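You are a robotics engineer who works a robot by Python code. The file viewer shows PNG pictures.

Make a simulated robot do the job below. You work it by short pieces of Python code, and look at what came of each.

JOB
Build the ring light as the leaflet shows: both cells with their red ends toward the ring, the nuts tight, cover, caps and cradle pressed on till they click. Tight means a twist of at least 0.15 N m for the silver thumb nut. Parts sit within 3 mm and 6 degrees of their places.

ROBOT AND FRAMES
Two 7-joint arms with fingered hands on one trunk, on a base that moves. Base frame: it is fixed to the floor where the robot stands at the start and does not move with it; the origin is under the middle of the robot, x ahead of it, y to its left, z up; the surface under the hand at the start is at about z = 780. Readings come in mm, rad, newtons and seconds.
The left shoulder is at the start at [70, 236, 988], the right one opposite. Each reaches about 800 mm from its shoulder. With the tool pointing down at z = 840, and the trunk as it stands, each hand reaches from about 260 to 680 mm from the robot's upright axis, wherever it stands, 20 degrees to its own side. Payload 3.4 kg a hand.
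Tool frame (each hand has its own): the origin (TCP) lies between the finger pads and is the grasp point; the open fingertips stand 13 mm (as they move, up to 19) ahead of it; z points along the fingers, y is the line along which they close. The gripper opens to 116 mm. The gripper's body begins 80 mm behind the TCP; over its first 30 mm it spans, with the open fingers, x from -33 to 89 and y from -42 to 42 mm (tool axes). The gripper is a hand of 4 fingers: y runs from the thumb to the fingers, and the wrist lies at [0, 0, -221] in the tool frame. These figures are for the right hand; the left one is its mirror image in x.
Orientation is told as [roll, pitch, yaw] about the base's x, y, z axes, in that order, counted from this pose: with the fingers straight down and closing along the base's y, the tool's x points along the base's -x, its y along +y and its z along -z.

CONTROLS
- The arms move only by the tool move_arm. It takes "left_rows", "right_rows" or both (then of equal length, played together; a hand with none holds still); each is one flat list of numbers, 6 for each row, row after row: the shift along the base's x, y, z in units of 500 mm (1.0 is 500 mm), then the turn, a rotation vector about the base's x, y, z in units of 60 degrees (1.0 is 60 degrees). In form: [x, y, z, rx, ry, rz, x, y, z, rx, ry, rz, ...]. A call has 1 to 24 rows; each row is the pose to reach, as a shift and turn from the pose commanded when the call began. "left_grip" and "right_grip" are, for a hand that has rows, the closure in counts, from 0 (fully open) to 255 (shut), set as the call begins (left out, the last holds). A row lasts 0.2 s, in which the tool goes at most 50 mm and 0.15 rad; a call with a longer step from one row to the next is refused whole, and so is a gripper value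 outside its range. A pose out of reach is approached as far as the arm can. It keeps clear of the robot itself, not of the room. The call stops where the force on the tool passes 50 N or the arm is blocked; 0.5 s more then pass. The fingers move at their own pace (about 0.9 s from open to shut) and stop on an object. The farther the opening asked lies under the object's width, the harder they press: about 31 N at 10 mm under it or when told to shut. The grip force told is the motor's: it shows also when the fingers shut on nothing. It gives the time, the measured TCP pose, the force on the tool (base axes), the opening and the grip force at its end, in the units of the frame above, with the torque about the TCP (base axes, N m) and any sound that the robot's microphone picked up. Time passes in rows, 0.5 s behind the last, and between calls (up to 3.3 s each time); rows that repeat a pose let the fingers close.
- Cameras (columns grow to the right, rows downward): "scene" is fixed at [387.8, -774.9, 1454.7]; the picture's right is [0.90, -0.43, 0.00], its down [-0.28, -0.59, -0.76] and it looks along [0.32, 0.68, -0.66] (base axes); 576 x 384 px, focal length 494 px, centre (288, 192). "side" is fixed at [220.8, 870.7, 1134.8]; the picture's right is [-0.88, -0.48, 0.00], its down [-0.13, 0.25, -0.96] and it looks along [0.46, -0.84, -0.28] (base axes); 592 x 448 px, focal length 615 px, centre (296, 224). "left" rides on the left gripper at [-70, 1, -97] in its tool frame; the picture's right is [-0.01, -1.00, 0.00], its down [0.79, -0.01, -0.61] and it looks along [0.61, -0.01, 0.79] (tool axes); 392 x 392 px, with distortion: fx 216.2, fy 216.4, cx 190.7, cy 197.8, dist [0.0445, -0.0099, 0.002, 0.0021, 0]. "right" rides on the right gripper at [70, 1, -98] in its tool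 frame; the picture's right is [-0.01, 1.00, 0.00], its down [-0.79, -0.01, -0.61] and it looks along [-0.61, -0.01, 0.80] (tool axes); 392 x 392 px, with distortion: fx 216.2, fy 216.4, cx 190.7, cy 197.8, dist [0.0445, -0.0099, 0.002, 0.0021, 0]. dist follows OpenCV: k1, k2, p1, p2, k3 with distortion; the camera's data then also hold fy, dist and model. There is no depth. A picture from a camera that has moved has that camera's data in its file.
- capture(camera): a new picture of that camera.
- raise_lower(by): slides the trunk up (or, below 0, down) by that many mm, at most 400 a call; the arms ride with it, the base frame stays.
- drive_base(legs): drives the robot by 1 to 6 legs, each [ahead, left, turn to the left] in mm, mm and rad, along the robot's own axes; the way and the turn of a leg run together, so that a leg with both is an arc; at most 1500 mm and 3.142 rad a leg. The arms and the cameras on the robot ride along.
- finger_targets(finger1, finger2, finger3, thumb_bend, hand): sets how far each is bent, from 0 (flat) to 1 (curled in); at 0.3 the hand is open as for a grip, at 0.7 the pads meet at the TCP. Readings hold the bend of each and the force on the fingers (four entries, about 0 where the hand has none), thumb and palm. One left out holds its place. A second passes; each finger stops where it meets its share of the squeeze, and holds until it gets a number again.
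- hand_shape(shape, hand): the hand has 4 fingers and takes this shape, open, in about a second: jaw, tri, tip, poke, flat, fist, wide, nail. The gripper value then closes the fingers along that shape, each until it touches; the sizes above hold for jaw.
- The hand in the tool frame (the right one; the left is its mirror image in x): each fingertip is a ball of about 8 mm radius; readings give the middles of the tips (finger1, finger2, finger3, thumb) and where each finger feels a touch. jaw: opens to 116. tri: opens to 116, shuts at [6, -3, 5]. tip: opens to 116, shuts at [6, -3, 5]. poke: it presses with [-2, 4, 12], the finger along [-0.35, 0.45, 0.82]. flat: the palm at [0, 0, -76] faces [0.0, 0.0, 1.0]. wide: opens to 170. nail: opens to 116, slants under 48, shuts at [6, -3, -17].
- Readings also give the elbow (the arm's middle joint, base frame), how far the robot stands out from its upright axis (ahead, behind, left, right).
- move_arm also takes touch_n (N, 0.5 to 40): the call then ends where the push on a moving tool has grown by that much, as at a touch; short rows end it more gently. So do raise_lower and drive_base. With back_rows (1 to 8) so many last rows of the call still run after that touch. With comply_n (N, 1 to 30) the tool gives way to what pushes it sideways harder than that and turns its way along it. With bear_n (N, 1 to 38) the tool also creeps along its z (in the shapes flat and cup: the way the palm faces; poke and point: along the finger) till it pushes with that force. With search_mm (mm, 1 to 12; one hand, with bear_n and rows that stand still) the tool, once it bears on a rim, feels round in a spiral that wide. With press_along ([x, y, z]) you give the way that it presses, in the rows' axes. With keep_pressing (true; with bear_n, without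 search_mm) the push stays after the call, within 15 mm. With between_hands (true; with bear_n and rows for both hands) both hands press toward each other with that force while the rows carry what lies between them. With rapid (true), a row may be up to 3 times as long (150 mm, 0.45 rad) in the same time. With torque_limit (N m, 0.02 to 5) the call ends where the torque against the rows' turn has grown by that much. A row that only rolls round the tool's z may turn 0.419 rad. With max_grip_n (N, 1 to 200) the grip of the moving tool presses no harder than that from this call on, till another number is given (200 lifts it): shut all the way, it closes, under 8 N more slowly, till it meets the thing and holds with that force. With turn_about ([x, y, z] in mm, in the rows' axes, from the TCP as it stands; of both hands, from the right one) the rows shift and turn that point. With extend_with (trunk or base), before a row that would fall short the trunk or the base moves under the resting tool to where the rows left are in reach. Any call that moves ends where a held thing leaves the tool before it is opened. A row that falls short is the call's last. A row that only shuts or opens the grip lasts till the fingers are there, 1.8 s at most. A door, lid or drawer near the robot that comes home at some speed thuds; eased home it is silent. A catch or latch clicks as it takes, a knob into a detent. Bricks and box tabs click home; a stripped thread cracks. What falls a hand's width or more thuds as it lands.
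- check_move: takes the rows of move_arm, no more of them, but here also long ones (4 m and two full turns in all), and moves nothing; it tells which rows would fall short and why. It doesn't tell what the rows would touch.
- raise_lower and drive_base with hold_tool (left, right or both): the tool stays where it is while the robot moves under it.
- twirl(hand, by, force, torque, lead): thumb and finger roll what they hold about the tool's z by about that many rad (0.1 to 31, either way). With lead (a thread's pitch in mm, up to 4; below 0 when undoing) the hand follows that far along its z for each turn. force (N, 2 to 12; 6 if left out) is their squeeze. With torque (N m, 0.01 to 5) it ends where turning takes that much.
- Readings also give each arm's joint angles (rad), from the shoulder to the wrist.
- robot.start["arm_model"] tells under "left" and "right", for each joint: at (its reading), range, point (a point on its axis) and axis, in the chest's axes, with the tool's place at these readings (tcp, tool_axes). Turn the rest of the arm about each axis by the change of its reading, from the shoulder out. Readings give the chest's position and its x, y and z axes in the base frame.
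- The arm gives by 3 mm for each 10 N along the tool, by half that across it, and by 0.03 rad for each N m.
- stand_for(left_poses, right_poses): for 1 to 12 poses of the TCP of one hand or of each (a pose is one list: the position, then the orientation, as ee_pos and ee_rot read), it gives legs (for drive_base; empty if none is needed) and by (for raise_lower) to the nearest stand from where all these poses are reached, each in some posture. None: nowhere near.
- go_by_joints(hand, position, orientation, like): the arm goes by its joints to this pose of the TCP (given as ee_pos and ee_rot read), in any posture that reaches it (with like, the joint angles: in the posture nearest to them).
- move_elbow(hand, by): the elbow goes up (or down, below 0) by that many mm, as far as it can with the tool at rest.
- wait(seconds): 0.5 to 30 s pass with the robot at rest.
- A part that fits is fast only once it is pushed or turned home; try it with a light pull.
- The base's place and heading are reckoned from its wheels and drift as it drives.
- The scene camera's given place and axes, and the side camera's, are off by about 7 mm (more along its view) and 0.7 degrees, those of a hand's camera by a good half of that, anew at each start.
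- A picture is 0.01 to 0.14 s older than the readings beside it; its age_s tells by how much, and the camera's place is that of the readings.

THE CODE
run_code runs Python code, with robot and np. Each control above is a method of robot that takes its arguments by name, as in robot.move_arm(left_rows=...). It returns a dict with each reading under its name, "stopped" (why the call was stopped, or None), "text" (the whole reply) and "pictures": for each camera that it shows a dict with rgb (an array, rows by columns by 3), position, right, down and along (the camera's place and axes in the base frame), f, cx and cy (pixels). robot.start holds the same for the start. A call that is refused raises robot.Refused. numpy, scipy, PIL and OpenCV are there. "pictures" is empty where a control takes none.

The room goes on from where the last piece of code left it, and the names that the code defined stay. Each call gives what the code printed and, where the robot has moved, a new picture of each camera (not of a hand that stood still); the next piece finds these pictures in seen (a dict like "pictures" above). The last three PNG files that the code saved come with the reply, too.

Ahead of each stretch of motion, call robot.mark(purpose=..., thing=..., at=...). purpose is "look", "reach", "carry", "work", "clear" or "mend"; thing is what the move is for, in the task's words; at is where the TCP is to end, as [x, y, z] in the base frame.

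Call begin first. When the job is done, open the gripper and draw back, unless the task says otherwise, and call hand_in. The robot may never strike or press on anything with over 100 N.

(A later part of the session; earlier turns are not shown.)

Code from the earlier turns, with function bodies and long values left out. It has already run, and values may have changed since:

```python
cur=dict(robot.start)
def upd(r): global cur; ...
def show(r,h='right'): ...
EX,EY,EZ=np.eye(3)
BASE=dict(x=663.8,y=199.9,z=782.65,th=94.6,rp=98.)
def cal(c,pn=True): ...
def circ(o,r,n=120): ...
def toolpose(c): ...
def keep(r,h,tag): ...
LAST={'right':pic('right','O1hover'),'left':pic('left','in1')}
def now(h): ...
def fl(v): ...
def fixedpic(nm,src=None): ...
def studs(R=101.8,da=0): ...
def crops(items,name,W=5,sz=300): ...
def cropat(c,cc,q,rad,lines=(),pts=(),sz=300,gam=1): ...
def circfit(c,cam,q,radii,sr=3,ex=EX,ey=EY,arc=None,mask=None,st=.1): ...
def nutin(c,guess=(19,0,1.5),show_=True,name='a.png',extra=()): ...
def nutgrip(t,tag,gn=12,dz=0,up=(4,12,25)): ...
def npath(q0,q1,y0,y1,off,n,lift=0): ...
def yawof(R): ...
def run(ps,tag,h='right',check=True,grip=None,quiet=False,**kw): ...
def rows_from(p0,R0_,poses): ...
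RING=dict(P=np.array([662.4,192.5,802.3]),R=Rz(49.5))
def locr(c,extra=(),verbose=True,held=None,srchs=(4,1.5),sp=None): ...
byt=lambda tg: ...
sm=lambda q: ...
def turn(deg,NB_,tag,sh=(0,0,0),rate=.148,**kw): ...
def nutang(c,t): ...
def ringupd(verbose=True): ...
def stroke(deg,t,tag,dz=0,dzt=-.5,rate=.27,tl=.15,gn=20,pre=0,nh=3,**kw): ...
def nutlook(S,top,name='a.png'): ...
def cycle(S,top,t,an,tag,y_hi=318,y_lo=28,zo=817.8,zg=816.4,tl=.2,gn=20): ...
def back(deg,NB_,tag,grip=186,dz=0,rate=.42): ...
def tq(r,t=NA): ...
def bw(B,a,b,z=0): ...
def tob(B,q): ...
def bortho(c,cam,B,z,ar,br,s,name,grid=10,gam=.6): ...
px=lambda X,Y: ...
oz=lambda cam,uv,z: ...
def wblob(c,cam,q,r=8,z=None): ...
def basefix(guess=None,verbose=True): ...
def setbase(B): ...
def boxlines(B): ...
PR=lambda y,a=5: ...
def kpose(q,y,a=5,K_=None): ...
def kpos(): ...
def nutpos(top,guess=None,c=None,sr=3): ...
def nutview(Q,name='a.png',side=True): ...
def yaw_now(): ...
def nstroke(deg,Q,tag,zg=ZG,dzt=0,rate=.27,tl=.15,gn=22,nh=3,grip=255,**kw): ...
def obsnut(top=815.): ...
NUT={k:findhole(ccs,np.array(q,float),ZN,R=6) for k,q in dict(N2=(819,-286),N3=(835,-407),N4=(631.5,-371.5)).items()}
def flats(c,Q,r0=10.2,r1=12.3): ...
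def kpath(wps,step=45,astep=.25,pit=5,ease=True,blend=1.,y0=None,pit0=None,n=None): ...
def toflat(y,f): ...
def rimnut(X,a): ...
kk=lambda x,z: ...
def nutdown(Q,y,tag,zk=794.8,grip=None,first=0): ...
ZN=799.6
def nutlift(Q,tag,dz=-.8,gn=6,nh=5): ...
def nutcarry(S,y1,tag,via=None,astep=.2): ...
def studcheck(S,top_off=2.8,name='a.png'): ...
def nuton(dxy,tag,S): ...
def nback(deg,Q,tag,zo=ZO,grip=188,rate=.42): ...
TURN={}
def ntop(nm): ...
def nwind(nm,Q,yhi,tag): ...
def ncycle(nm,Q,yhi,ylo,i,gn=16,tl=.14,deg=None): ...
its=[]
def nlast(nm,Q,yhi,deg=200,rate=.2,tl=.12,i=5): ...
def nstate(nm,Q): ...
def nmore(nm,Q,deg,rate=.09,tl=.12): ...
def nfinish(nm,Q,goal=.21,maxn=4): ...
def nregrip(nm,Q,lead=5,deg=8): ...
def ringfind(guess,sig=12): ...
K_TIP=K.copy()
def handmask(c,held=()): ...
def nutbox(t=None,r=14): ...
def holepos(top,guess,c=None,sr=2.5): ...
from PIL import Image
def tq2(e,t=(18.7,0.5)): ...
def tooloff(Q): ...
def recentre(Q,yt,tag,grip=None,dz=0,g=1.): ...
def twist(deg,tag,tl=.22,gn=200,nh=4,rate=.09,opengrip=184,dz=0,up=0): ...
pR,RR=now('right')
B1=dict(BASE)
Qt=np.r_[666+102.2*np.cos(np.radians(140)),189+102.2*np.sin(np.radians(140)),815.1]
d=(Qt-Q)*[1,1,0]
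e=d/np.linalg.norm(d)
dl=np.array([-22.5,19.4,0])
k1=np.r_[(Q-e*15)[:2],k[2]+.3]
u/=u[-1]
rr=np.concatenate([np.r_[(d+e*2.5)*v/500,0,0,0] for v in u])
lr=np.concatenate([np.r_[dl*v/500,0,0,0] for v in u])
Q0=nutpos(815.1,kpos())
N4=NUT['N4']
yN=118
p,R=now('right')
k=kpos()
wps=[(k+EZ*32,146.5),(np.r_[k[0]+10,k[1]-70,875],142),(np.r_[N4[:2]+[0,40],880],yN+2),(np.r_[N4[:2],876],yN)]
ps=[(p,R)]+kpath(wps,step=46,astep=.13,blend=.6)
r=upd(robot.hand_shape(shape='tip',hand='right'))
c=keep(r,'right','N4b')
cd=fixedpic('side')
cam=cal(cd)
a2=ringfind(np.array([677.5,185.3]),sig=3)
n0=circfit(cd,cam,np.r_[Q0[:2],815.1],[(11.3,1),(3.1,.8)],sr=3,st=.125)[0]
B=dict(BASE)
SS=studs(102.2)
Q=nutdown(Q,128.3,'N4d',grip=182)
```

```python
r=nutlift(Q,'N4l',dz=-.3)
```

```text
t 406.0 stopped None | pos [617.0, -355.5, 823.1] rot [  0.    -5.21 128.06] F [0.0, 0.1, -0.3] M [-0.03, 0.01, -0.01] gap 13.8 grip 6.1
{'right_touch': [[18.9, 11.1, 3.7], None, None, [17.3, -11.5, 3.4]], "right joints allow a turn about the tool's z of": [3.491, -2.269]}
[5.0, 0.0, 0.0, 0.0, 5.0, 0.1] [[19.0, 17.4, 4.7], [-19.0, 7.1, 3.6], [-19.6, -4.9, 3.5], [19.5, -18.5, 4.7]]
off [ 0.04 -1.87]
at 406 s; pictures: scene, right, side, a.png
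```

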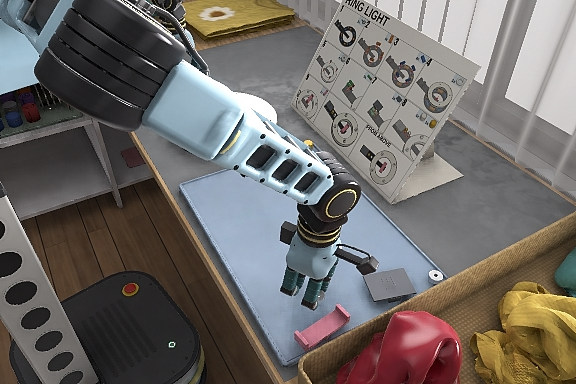

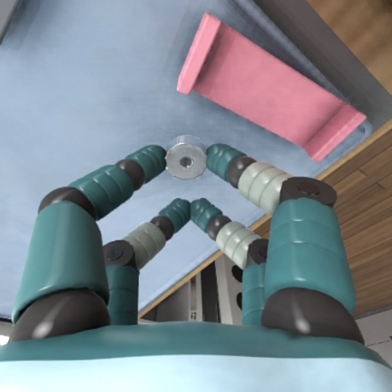

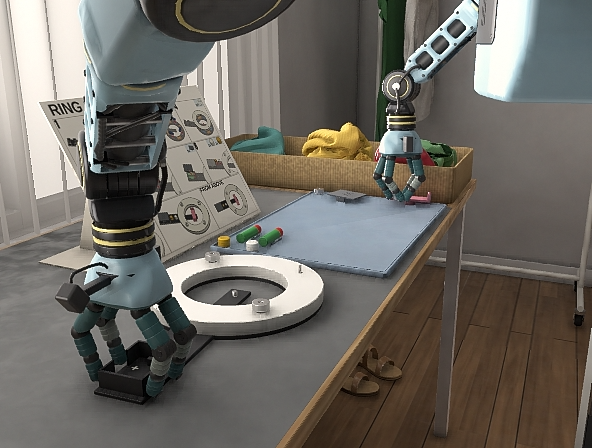

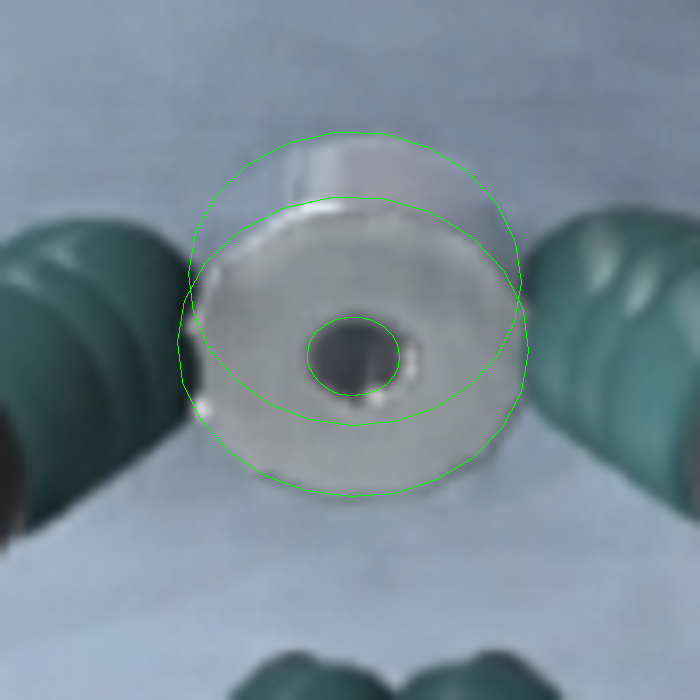

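```python
S=SS[1].copy()
r=nutcarry(S,326,'N4c')
Qh=studcheck(S);print(r["right joints allow a turn about the tool's z of"])
```

```text
19 128.09845349255767 326
t 411.0 stopped None | pos [629.3, 95.4, 862.1] rot [  0.23  -4.81 -34.26] F [-0.4, -0.5, 0.4] M [0.0, 0.02, 0.0] gap 13.7 grip 5.0
{'right_touch': [[19.3, 10.8, 3.8], None, None, [18.1, -12.4, 3.9]], "right joints allow a turn about the tool's z of": [5.934, -0.524]}
[4.7, 0.0, 0.0, 0.0, 4.8, 0.1] [[19.0, 17.4, 4.7], [-19.0, 7.1, 3.6], [-19.6, -4.9, 3.5], [19.5, -18.5, 4.7]]
N4c 44 rms 0.27 [ 0.45 -0.69  0.88 -0.    0.   -0.  ] bias -0.06
K [616.82 106.12 856.08] nut [616.57 104.87 858.88] nut-stud [ 0.87 -0.92] tool x,y [-0.82  0.56] [0.56 0.83]
[5.934, -0.524]
at 411 s; pictures: scene, right, side, a.png
```

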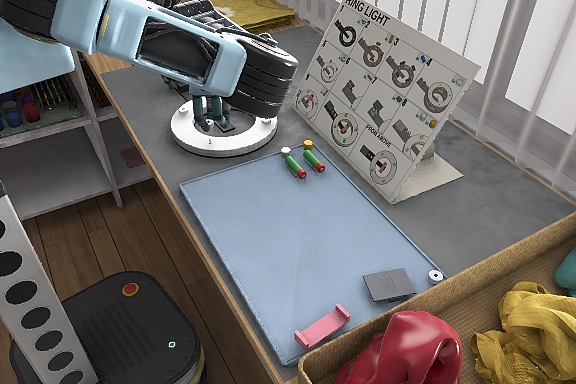

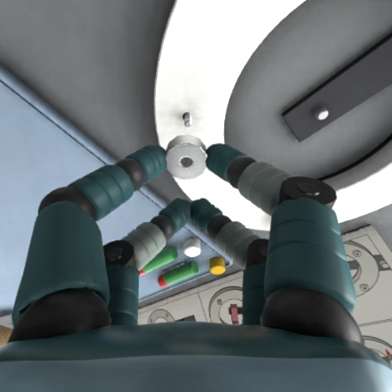

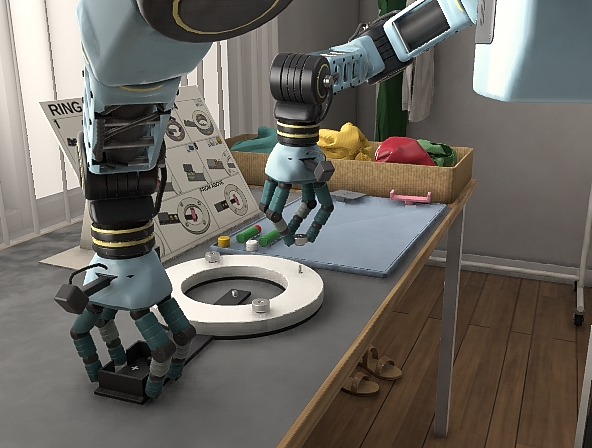

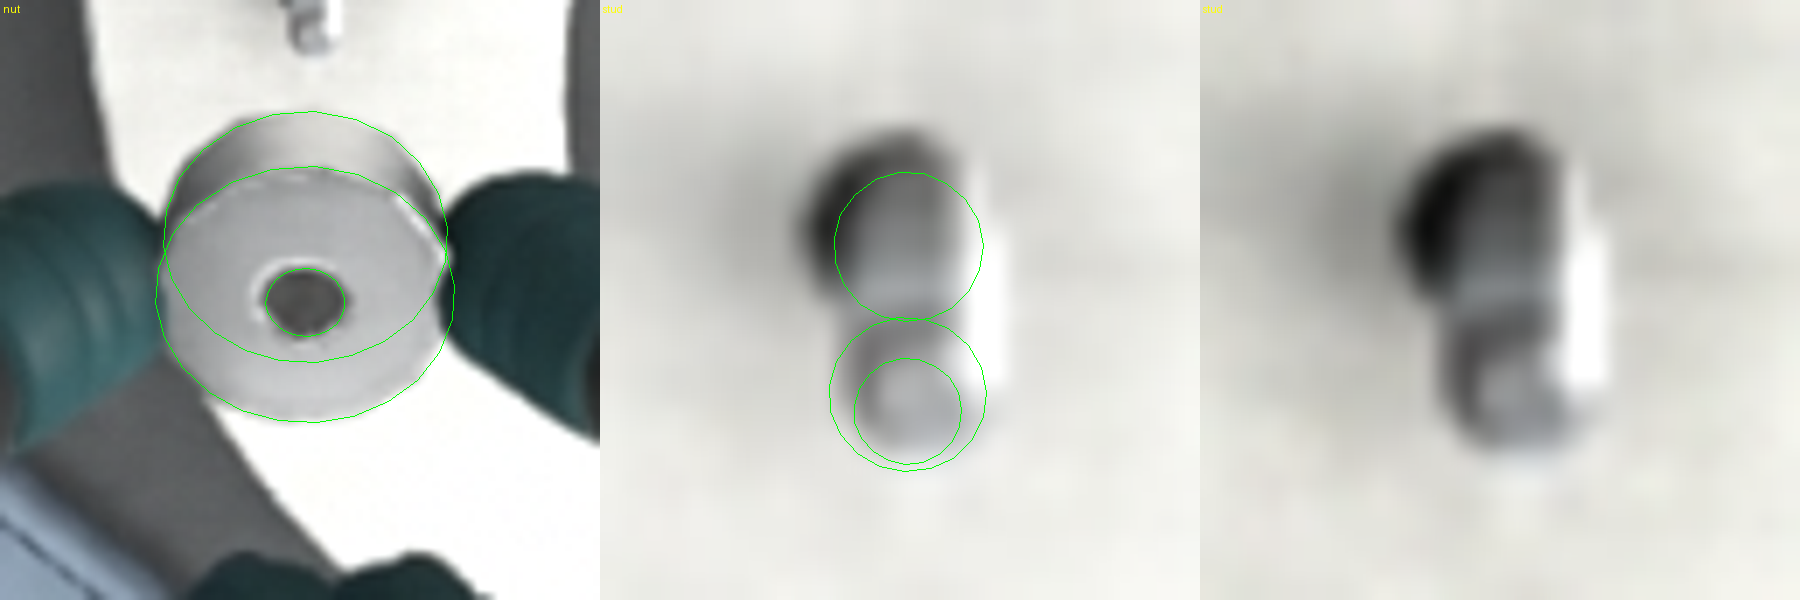

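```python
S=S+np.array([-.3,.45,0])
r,Q=nuton((S-Qh)[:2],'N4o',S)
```

```text
t 414.0 stopped None | pos [629.8, 97.2, 821.1] rot [  0.34  -4.81 -34.26] F [0.5, 0.0, 2.3] M [0.01, -0.01, -0.03] gap 13.7 grip 6.3
{'right_touch': [[18.9, 10.9, 4.1], None, None, [17.5, -12.3, 3.4]], "right joints allow a turn about the tool's z of": [5.934, -0.698]}
N4o 41 rms 0.13 [-0.64  0.21  0.18 -0.   -0.    0.  ] bias 0.06
K [616.3  107.96 814.49] [5.4, 0.0, 0.0, 0.1, 4.9, 0.1] [[19.0, 17.4, 4.7], [-19.0, 7.1, 3.6], [-19.6, -4.9, 3.5], [17.6, -18.5, 4.4]]
[616.43 106.21 817.29]
at 414 s; pictures: scene, right, side, a.png
```

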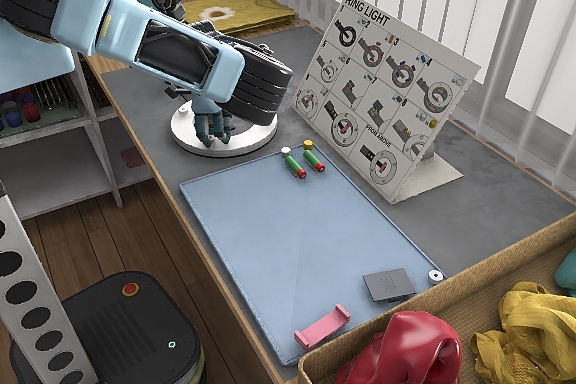

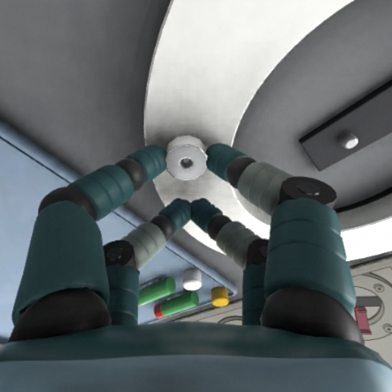

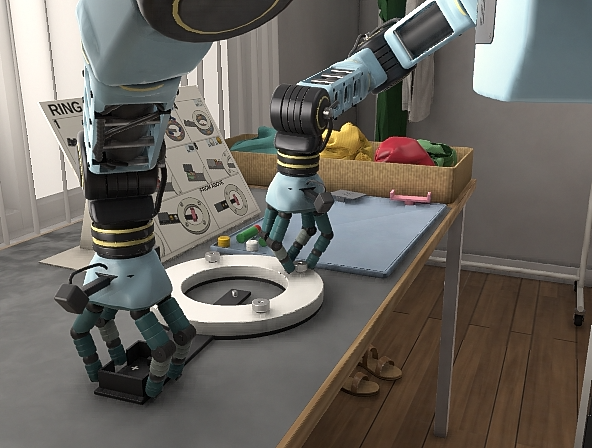

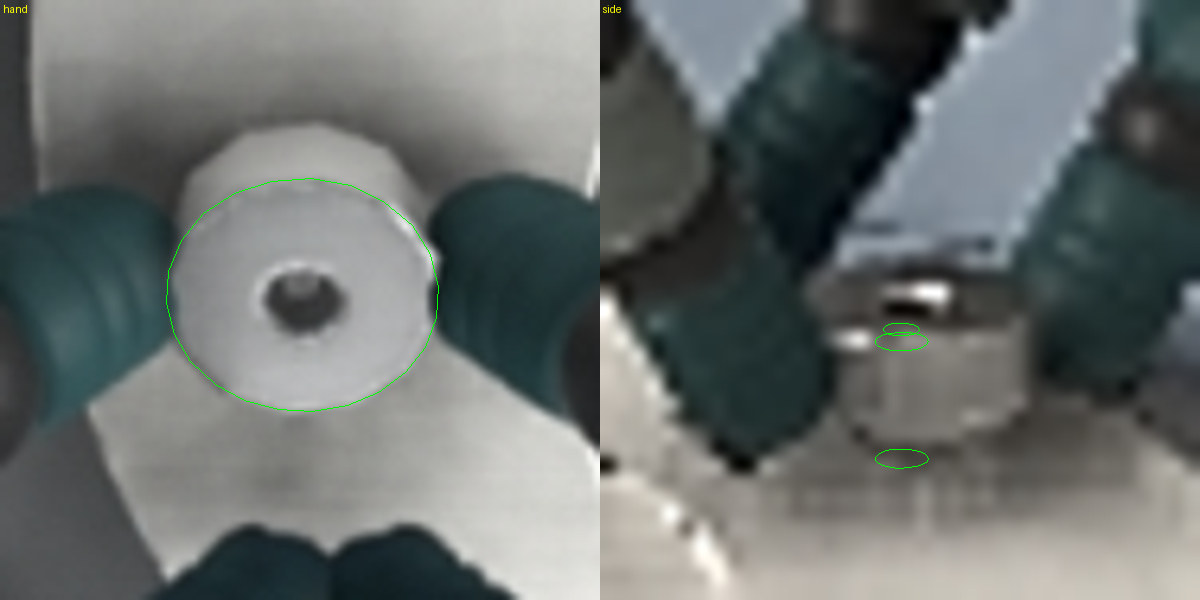

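```python
Q=nutpos(818.4,Q);print(Q,tooloff(Q))
robot.mark(purpose='work',thing='silver thumb nut',at=fl(kpose(np.r_[Q[:2],813.5],6)[0]));y1=yaw_now()
r=nstroke(-320,Q,'N4t0',zg=kpos()[2]-.2,dzt=-.7,gn=11,nh=1,rate=.27);TURN['N4']=(y1-yaw_now())%360
Q=nstate('N4',Q)
```

```text
[615.8  106.58 818.4 ] [-0.36 -1.42]
t 419.2 stopped None | pos [632.2, 108.8, 817.9] rot [-0.17 -4.87  5.84] F [-1.1, 0.8, 6.9] M [-0.02, 0.17, -0.01] gap 10.1 grip 10.9
N4t0 47 rms 0.20 [ 1.06 -0.1  -0.85 -0.01  0.07 -0.  ] bias 0.07
K [616.08 107.11 812.05] yaw 6.0 torque about stud 0.006 [[18.1, 11.7, 3.0], None, None, [18.4, -10.8, 2.9]] [7.8, 0.0, 0.0, 0.0, 6.2, 0.0] [[0.524, -6.283]] left F [-0.1, 0.4, -0.2] [-0.03, 0.02, 0.03]
  turned 319.74124380088415 off [-0.15 -0.53] flat -6.5 yaw 6.0 [[18.9, 14.2, 4.3], [-19.3, 6.4, 5.3], [-19.1, -0.3, 3.5], [18.0, -13.1, 2.7]]
at 419 s; pictures: scene, right, side, a.png
```

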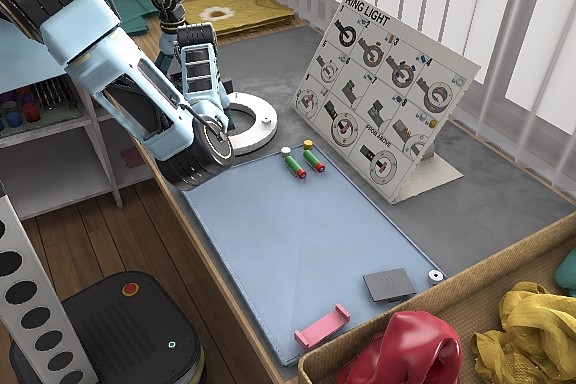

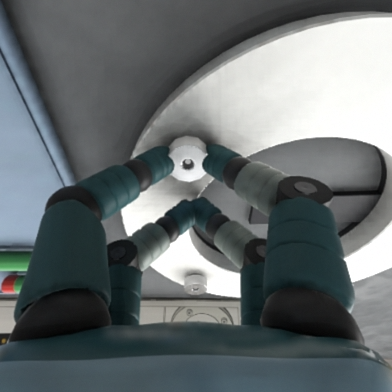

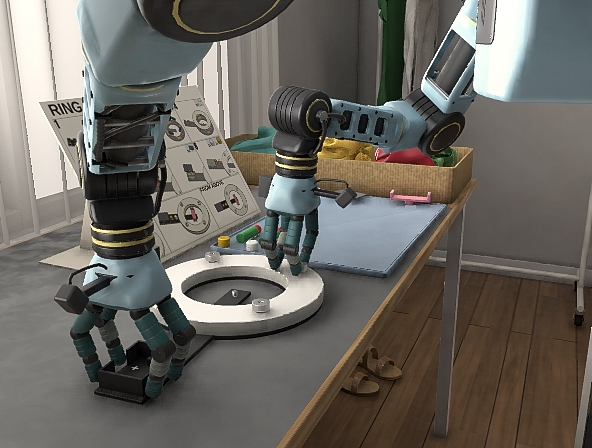

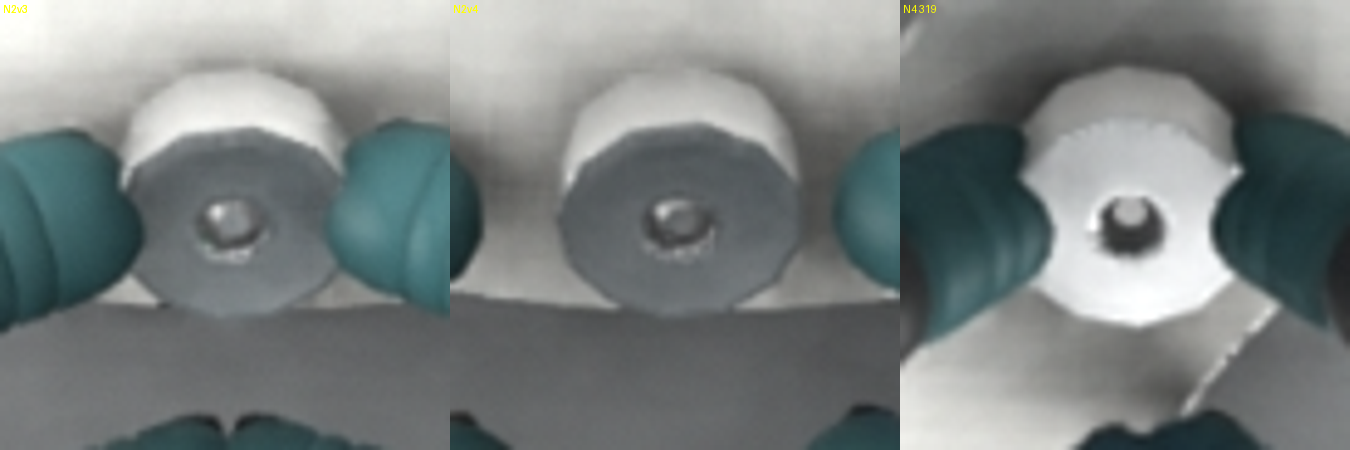

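```python
r,Q=ncycle('N4',Q,348,-5,1,gn=14,deg=320);crops(its[-3:],'a.png',3,450);print(cur['right_fingertips'])
```

```text
t 423.2 stopped None | pos [631.7, 103.7, 820.0] rot [ 0.   -5.16 -6.53] F [0.3, 0.1, 0.3] M [0.0, -0.04, 0.02] gap 30.6 grip 0.0
K [615.56 106.3  813.83] None [6.283, -0.175]
  nut [615.93 106.83] off [0.37 0.53] flat -5.5 yaw 23.6
t 429.0 stopped None | pos [630.8, 115.2, 820.5] rot [ 0.   -4.98 33.35] F [-0.3, -2.6, 0.2] M [-0.03, -0.01, 0.07] gap 12.9 grip 14.7
N4t1 32 rms 0.34 [ 0.88 -1.82  0.72  0.04 -0.   -0.01] bias -0.04
K [616.21 104.49 813.35] yaw 33.4 torque about stud 0.031 [[17.7, 11.5, 4.4], None, None, [19.6, -11.0, 3.7]] [11.8, 0.0, 0.0, 0.0, 14.0, 0.0] [[0.873, -5.934]] left F [1.0, 0.1, 0.2] [-0.02, 0.02, 0.05]
  turned 640.0045546435315 off [-0.54 -0.41] flat 10.4 yaw 3.4
[[19.4, 17.4, 3.9], [-18.8, 5.3, 2.2], [-19.2, -4.8, 3.8], [17.8, -15.7, 4.7]]
at 429 s; pictures: scene, right, side, a.png
```

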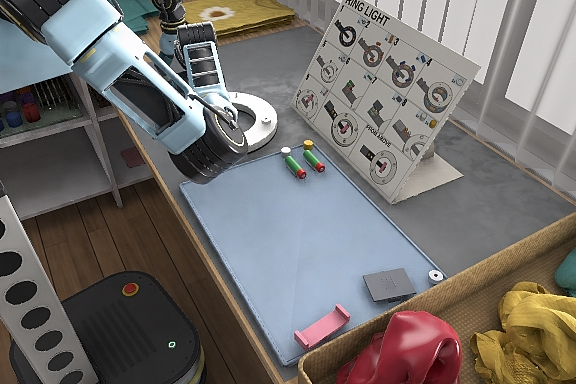

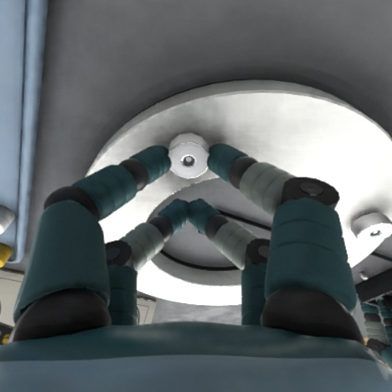

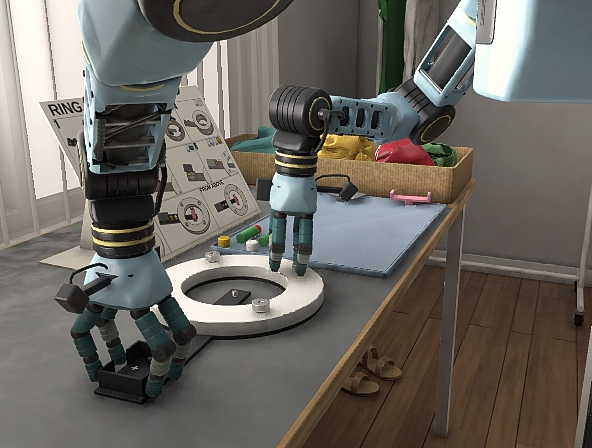

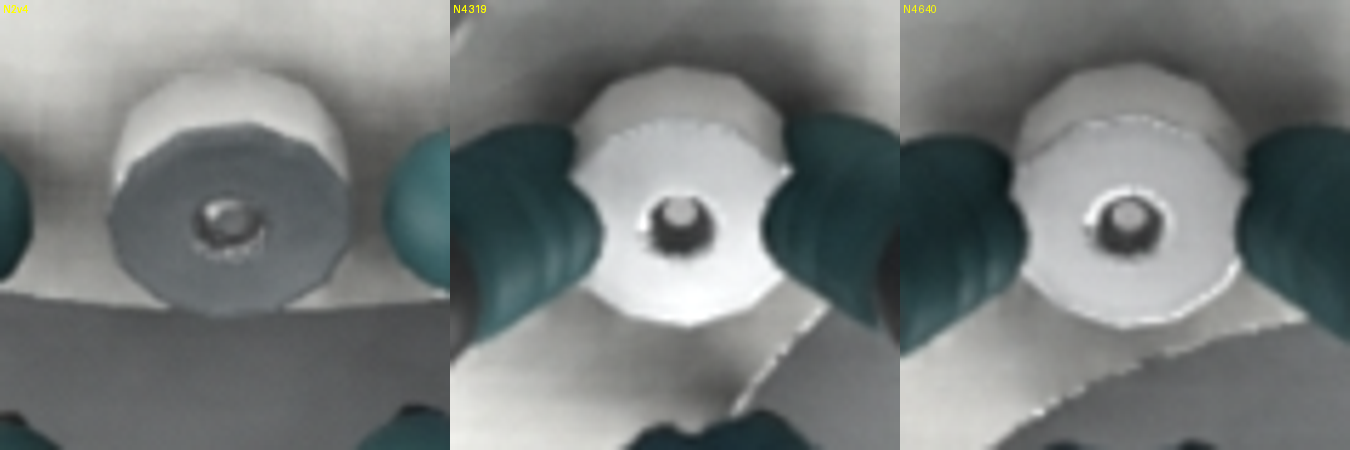

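```python
r,Q=ncycle('N4',Q,345,-5,2,gn=14,deg=320);print(cur['right_fingertips'])
if r is not None: r,Q=ncycle('N4',Q,345,-5,3,gn=14,deg=320);print(cur['right_fingertips'])
crops(its[-3:],'a.png',3,450)
```

```text
t 433.3 stopped None | pos [631.6, 98.9, 821.5] rot [ -0.17  -4.93 -19.25] F [0.5, 0.3, 1.3] M [0.0, -0.02, 0.01] gap 32.6 grip 0.0
K [616.76 107.23 814.97] None [6.283, -0.524]
  nut [615.93 106.58] off [-0.83 -0.65] flat 10.7 yaw 10.8
t 438.5 stopped None | pos [631.8, 111.2, 819.1] rot [-0.06 -4.93 20.63] F [-0.7, 1.5, -0.1] M [0.02, -0.01, -0.03] gap 12.4 grip 13.9
N4t2 31 rms 0.48 [-1.42 -1.41  0.35  0.03 -0.01 -0.  ] bias -0.07
K [613.6  104.47 812.46] yaw 20.6 torque about stud 0.001 [[18.4, 10.6, 3.6], None, None, [17.9, -10.7, 2.4]] [12.2, 0.0, 0.1, 0.1, 10.7, 0.0] [[0.698, -6.283]] left F [-0.8, 0.8, 0.9] [0.0, 0.0, 0.03]
  turned 960.2771500793967 off [ 0.58 -0.52] flat -9.5 yaw 20.6
[[18.4, 15.5, 3.1], [-18.9, 4.2, 3.0], [-19.2, -4.7, 2.9], [18.2, -14.7, 2.9]]
t 442.2 stopped None | pos [632.8, 101.7, 820.4] rot [ 0.11 -4.98 -9.57] F [-0.4, 0.3, -0.3] M [-0.01, 0.0, 0.02] gap 29.7 grip 0.0
K [615.34 106.96 814.37] None [6.283, -0.349]
  nut [616.05 106.83] off [ 0.71 -0.13] flat -8.5 yaw 20.4
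t 447.6 stopped None | pos [631.0, 112.4, 818.5] rot [ 0.11 -5.04 30.14] F [-1.3, -1.8, 0.2] M [0.01, 0.01, 0.03] gap 5.4 grip 0.0
N4t3 24 rms 0.34 [-0.12 -1.35 -3.68 -0.02  0.01 -0.  ] bias 0.09
K [614.31 102.96 807.03] yaw 30.2 torque about stud 0.012 None [0.1, 0.0, 0.0, 0.0, 0.1, 0.0] [[0.873, -5.934]] left F [0.1, -0.3, 0.1] [0.03, 0.02, 0.01]
  turned 1280.5070991879693 off [-1.75  0.37] flat 10.2 yaw 0.2
Traceback (most recent call last):
  File "code187", line 3, in <module>
    if r is not None: r,Q=ncycle('N4',Q,345,-5,3,gn=14,deg=320);print(cur['right_fingertips'])
                          ~~~~~~^^^^^^^^^^^^^^^^^^^^^^^^^^^^^^^
  File "code151", line 13, in ncycle
    if r['stopped'] or np.linalg.norm(off)>2.5 or len([x for x in r['right_touch'] if x])!=2:print('CHECK');return None,Q
                                                                  ~^^^^^^^^^^^^^^^
KeyError: 'right_touch'
at 448 s; pictures: scene, right, side
```

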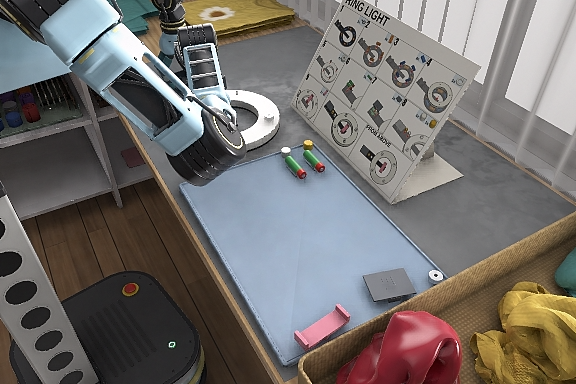

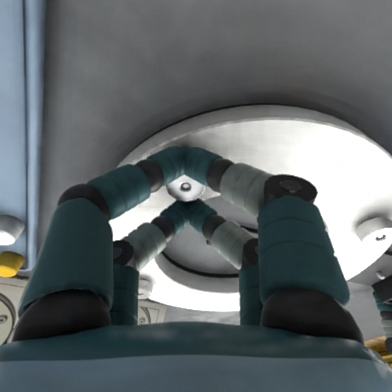

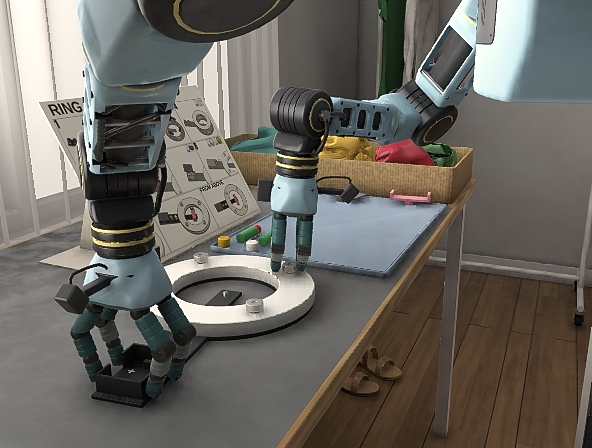

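```python
a2=ringfind(np.array([692,190.]));RING['P'][:2]=a2[:2]
c=LAST['right'];c['held']=[nutbox(),nutbox((2,0,0))];locr(c);cc=cal(c)
g=oz(cc,np.array([185.,186.]),815.5);Q=nutpos(815.5,g);print(g,Q,tooloff(Q),kpos(),cur['right_fingertips'])
cd=fixedpic('side');cam=cal(cd)
B=dict(BASE);B.update(x=a2[0]+.4,y=a2[1]+.7);B['th']=float(np.degrees(np.arctan2(Q[1]-B['y'],Q[0]-B['x']))-135)%360;setbase(B);print(BASE);SS=studs(102.2)
crops([(cropat(cd,cam,np.r_[s_[:2],808],18,sm(s_),sz=450),str(i)) for i,s_ in enumerate(SS[:3])]+[(cropat(c,cc,Q,20,[circ(Q,11.35,24)],sz=450),'h')],'b.png',4,450)
keep(cur,'left','chk');Image.fromarray(LAST['left']['rgb']).resize((784,784),Image.LANCZOS).save('a.png');print(cur['left_finger forces'],cur['left_fingertips'])
```

```text
ring side [687.46 193.69] scene [686.87 194.31]
N4t3 24 rms 0.15 [ 0.82 -0.45  0.13 -0.01 -0.   -0.01] bias 0.05
[629.71 109.64 815.5 ] [629.71 109.89 815.5 ] [-15.43  -2.07] [615.28 103.88 810.86] [[18.8, 3.9, -0.5], [-18.8, 4.2, 4.1], [-19.5, -3.8, 3.2], [19.6, -7.0, 1.1]]
{'x': np.float64(687.8550217979579), 'y': np.float64(194.39328716839256), 'z': 784.890358229355, 'th': 100.46712936184906, 'rp': 98.05464308496677, 'pa': 13.07756363288085, 'pb': 8.14968034582283, 'ro': 125.02694272166622, 'ri': 74.92711886688421}
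[0.2, 0.1, 0.6, 0.1, 0.0, 0.0] [[-18.8, 36.4, 5.4], [18.7, 35.8, 5.1], [18.5, -37.1, 4.7], [-18.7, -36.8, 4.7]]
at 448 s; pictures: b.png, a.png
```

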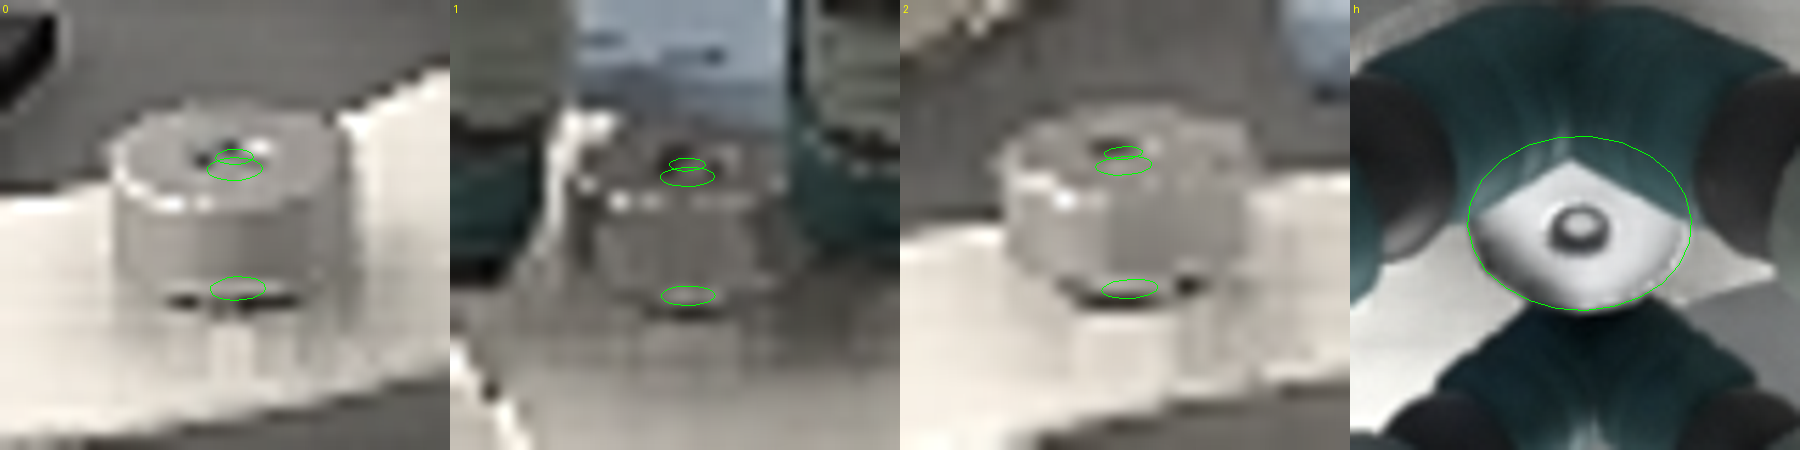

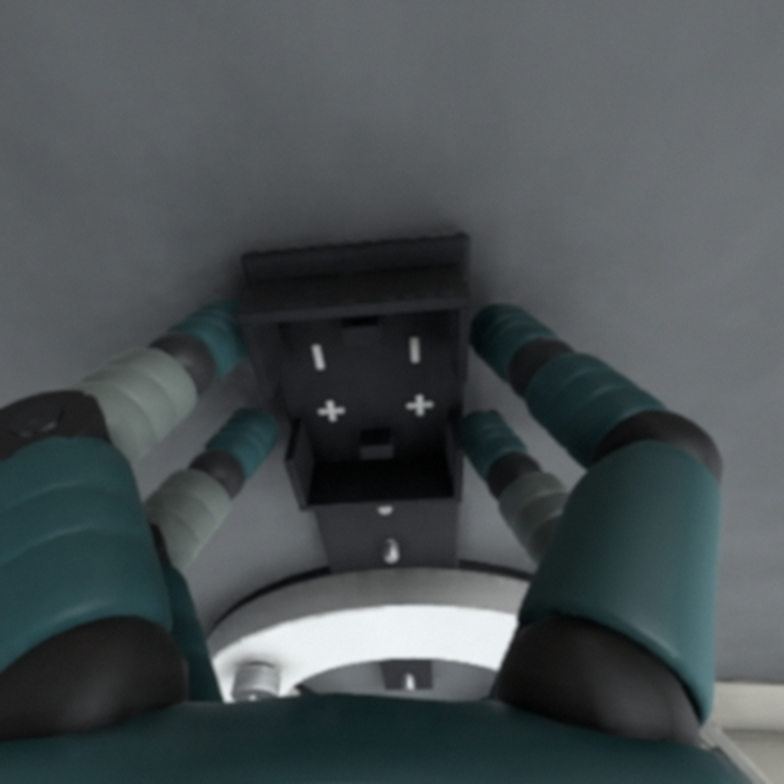

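```python
Q[2]=815.1;p,R=now('right');k=kpos();y=yaw_now()
robot.mark(purpose='mend',thing='silver thumb nut',at=fl(kpose(np.r_[Q[:2],812.6],46,K_=np.array([18.7,.4,-17.2]))[0]))
ps=[(p+EZ*3.5,R),kpose(np.r_[k[:2]*.6+Q[:2]*.4,818],y+6),kpose(np.r_[Q[:2],819.5],y+13)]
r=run(ps,'N4m1',grip=170,quiet=True)
r=upd(robot.hand_shape(shape='nail',hand='right'));K=np.array([18.7,.4,-17.2]);c=keep(r,'right','N4m2');show(r)
c['held']=[nutbox()];locr(c);Q=nutpos(815.1,Q);print(Q,flats(c,Q),kpos(),yaw_now());nutview(Q)
```

```text
t 449.6 stopped None | pos [643.0, 124.8, 828.8] rot [ 0.06 -4.93 43.49] F [-0.6, -0.2, -0.9] M [0.02, 0.0, 0.0] gap 115.6 grip 0.2
N4m2 79 rms 0.20 [ 1.01  0.76  1.31 -0.02  0.13 -0.  ] bias 0.11
[630.58 111.51 815.1 ] (np.float32(9.900041), np.float32(0.111945674)) [629.98 110.9  842.95] 43.43994059992837
at 450 s; pictures: scene, right, side, a.png
```

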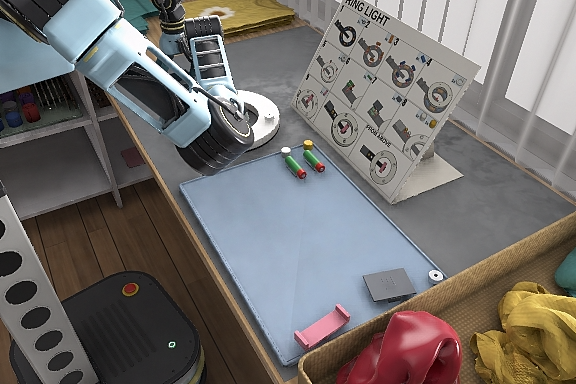

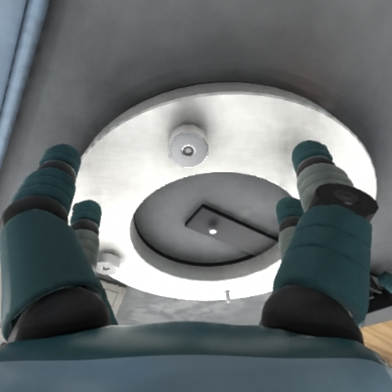

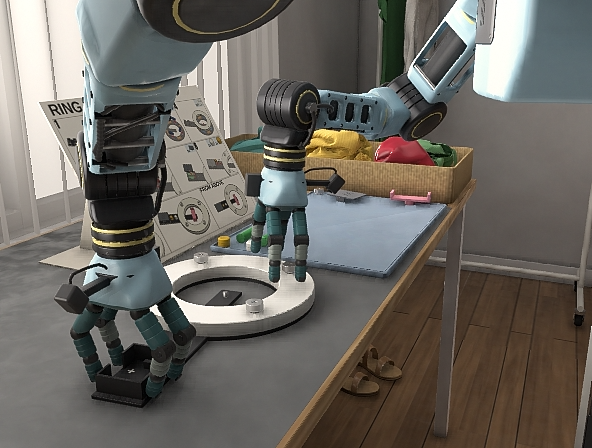

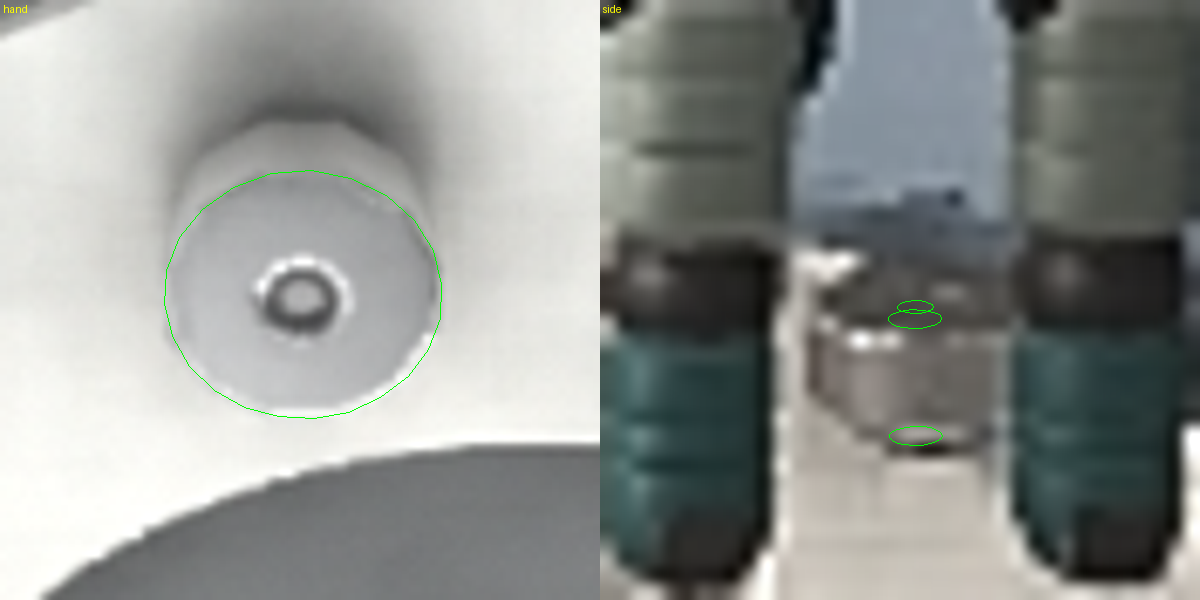

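```python
def naildown(Q,yt,tag,zk=812.9,hold=2):
    p,R=now('right');k=kpos();y=yaw_now();yt=y+(yt-y+180)%360-180
    us=[.03]*0+[0.]*hold+[.2,.5,.78,.94,1.]
    ps=[kpose(np.r_[k[:2]+(Q[:2]-k[:2])*min(1,(i+1)/4),k[2]+(zk-k[2])*u],y+(yt-y)*min(1,(i+1)/4)) for i,u in enumerate(us)]
    r=run(ps,tag,grip=184,quiet=True);c=LAST['right'];c['held']=[nutbox()];locr(c);Qn=nutpos(Q[2],Q)
    print('off tool',tooloff(Qn),'flat',flats(c,Qn),'yaw %.1f'%yaw_now(),'Kz %.1f'%kpos()[2],r['right_contact_force'],r['right_finger_gap'],r['right_fingertips']);nutview(Qn,side=False);return Qn
Q=naildown(Q,49.4,'N4m3',hold=3)
```

```text
N4m3 16 rms 0.34 [ 0.92 -1.    0.12 -0.01 -0.04 -0.01] bias 0.02
off tool [-1.59  0.88] flat (np.float32(13.922031), np.float32(0.019802954)) yaw 49.4 Kz 814.2 [0.1, -0.7, 0.6] 31.4 [[18.8, 23.6, -16.9], [-19.0, 23.7, -18.6], [-19.4, -24.6, -18.2], [18.9, -23.7, -17.1]]
at 452 s; pictures: scene, right, side, a.png
```

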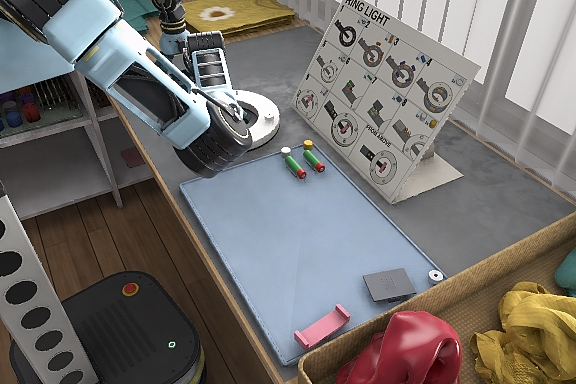

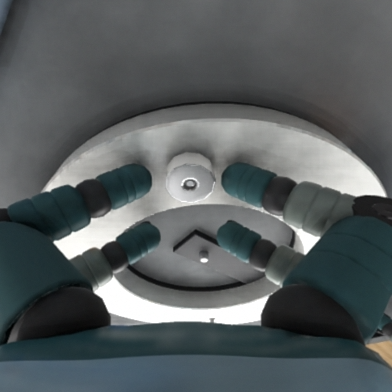

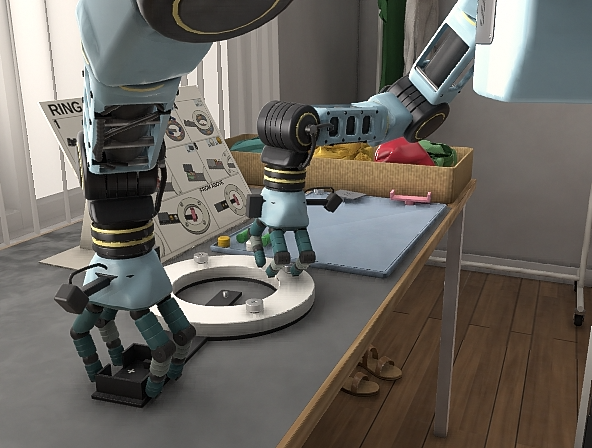

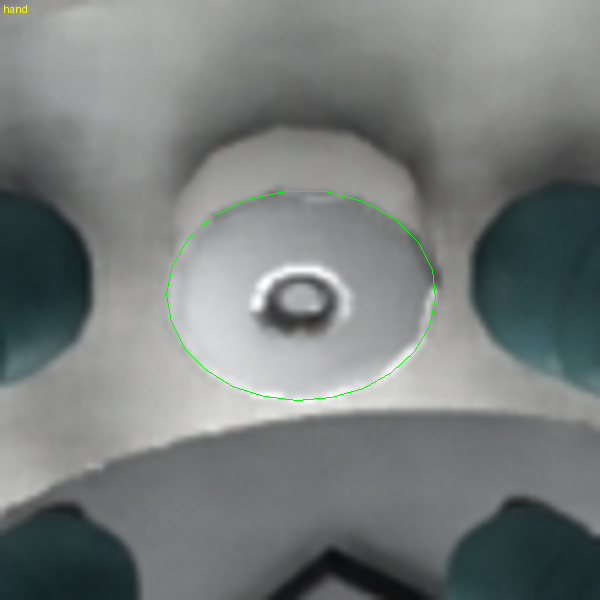

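```python
def relnut(c,g,r0=11.3):
    """nut centre in the tool frame and its apparent radius, for an assumed top"""
    cc=cal(c);Qn=nutpos(815.1,g,c=c);p,R=toolpose(c);return R.T@(Qn-p)
c=LAST['right']
for sp_ in(1,2,4):
    locr(c,sp=sp_);print(kpos(),tooloff(nutpos(815.1,Q)))
locr(c)
a=np.asarray(byt('N2v2')['rgb']);b=np.asarray(c['rgb'])
Image.fromarray(np.hstack([a[140:230,130:250],b[140:230,130:250]])).resize((1680,630),Image.BICUBIC).save('a.png')
```

```text
N4m3 16 rms 0.36 [ 0.9  -0.95  0.08 -0.01 -0.04 -0.01] bias 0.02
[631.07 109.15 814.2 ] [-1.48  0.93]
N4m3 16 rms 0.48 [ 1.03 -1.32  0.3  -0.01 -0.02 -0.  ] bias -0.01
[631.18 108.79 814.4 ] [-1.66  0.9 ]
N4m3 15 rms 0.45 [ 1.1  -1.47  0.33 -0.01 -0.01 -0.  ] bias -0.02
[631.22 108.64 814.42] [-1.73  0.85]
N4m3 16 rms 0.34 [ 0.92 -1.    0.12 -0.01 -0.04 -0.01] bias 0.02
at 452 s; pictures: a.png
```

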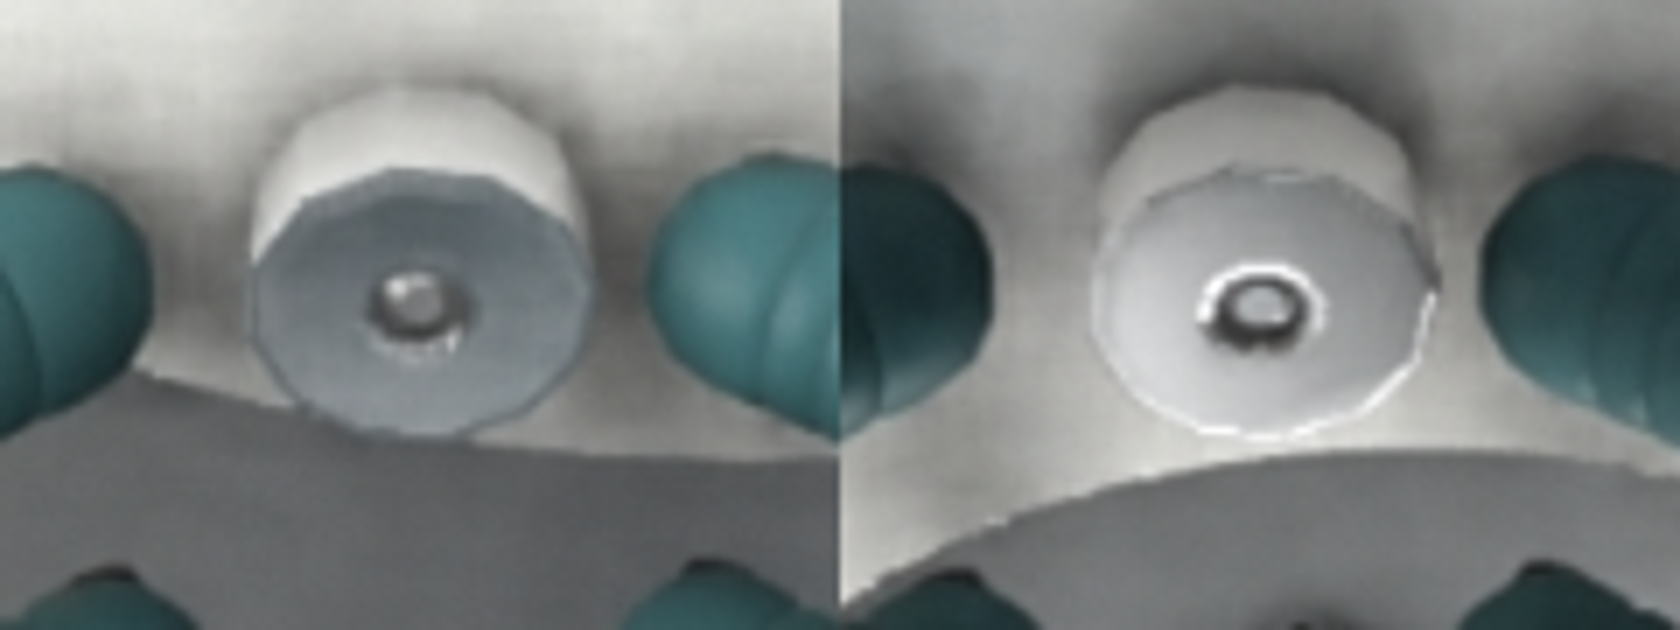

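```python
robot.mark(purpose='work',thing='silver thumb nut',at=fl(kpose(np.r_[Q[:2],812.5],35.4)[0]))
r=twist(14,'N4v1',tl=.24);cA=LAST['right'];T_=tq(r,K)
if T_>.2:
    r2=upd(robot.move_arm(right_rows=[0.]*6,right_grip=184));keep(r2,'right','N4v2');show(r2)
for c in(cA,LAST['right']):
    c['held']=[nutbox()];locr(c,verbose=False);Qn=nutpos(815.1,Q,c=c);print(Qn,flats(c,Qn));its.append((cropat(c,cal(c),Qn,18,[],sz=450),c['tag']))
Q=Qn;print(tooloff(Q),kpos());crops(its[-2:],'a.png',2,450)
```

```text
stopped None | turned 13.7 tq 0.036 F [-1.4, -1.9, -0.6] M [0.1, -0.04, 0.05] [26.2, 0.0, 0.0, 0.0, 27.1, 0.1] [[18.8, 17.0, -19.4], [-19.0, 4.3, -17.8], [-19.7, -4.5, -17.7], [18.5, -15.6, -18.8]] [[17.7, 12.3, -19.3], None, None, [18.4, -10.4, -19.4]] []
few edges 1
[630.71 111.76 815.1 ] (np.float32(2.0234175), np.float32(0.4757028))
few edges 1
[630.71 111.76 815.1 ] (np.float32(2.0234175), np.float32(0.4757028))
[-0.24  0.74] [630.94 111.02 811.99]
at 454 s; pictures: scene, right, side, a.png
```

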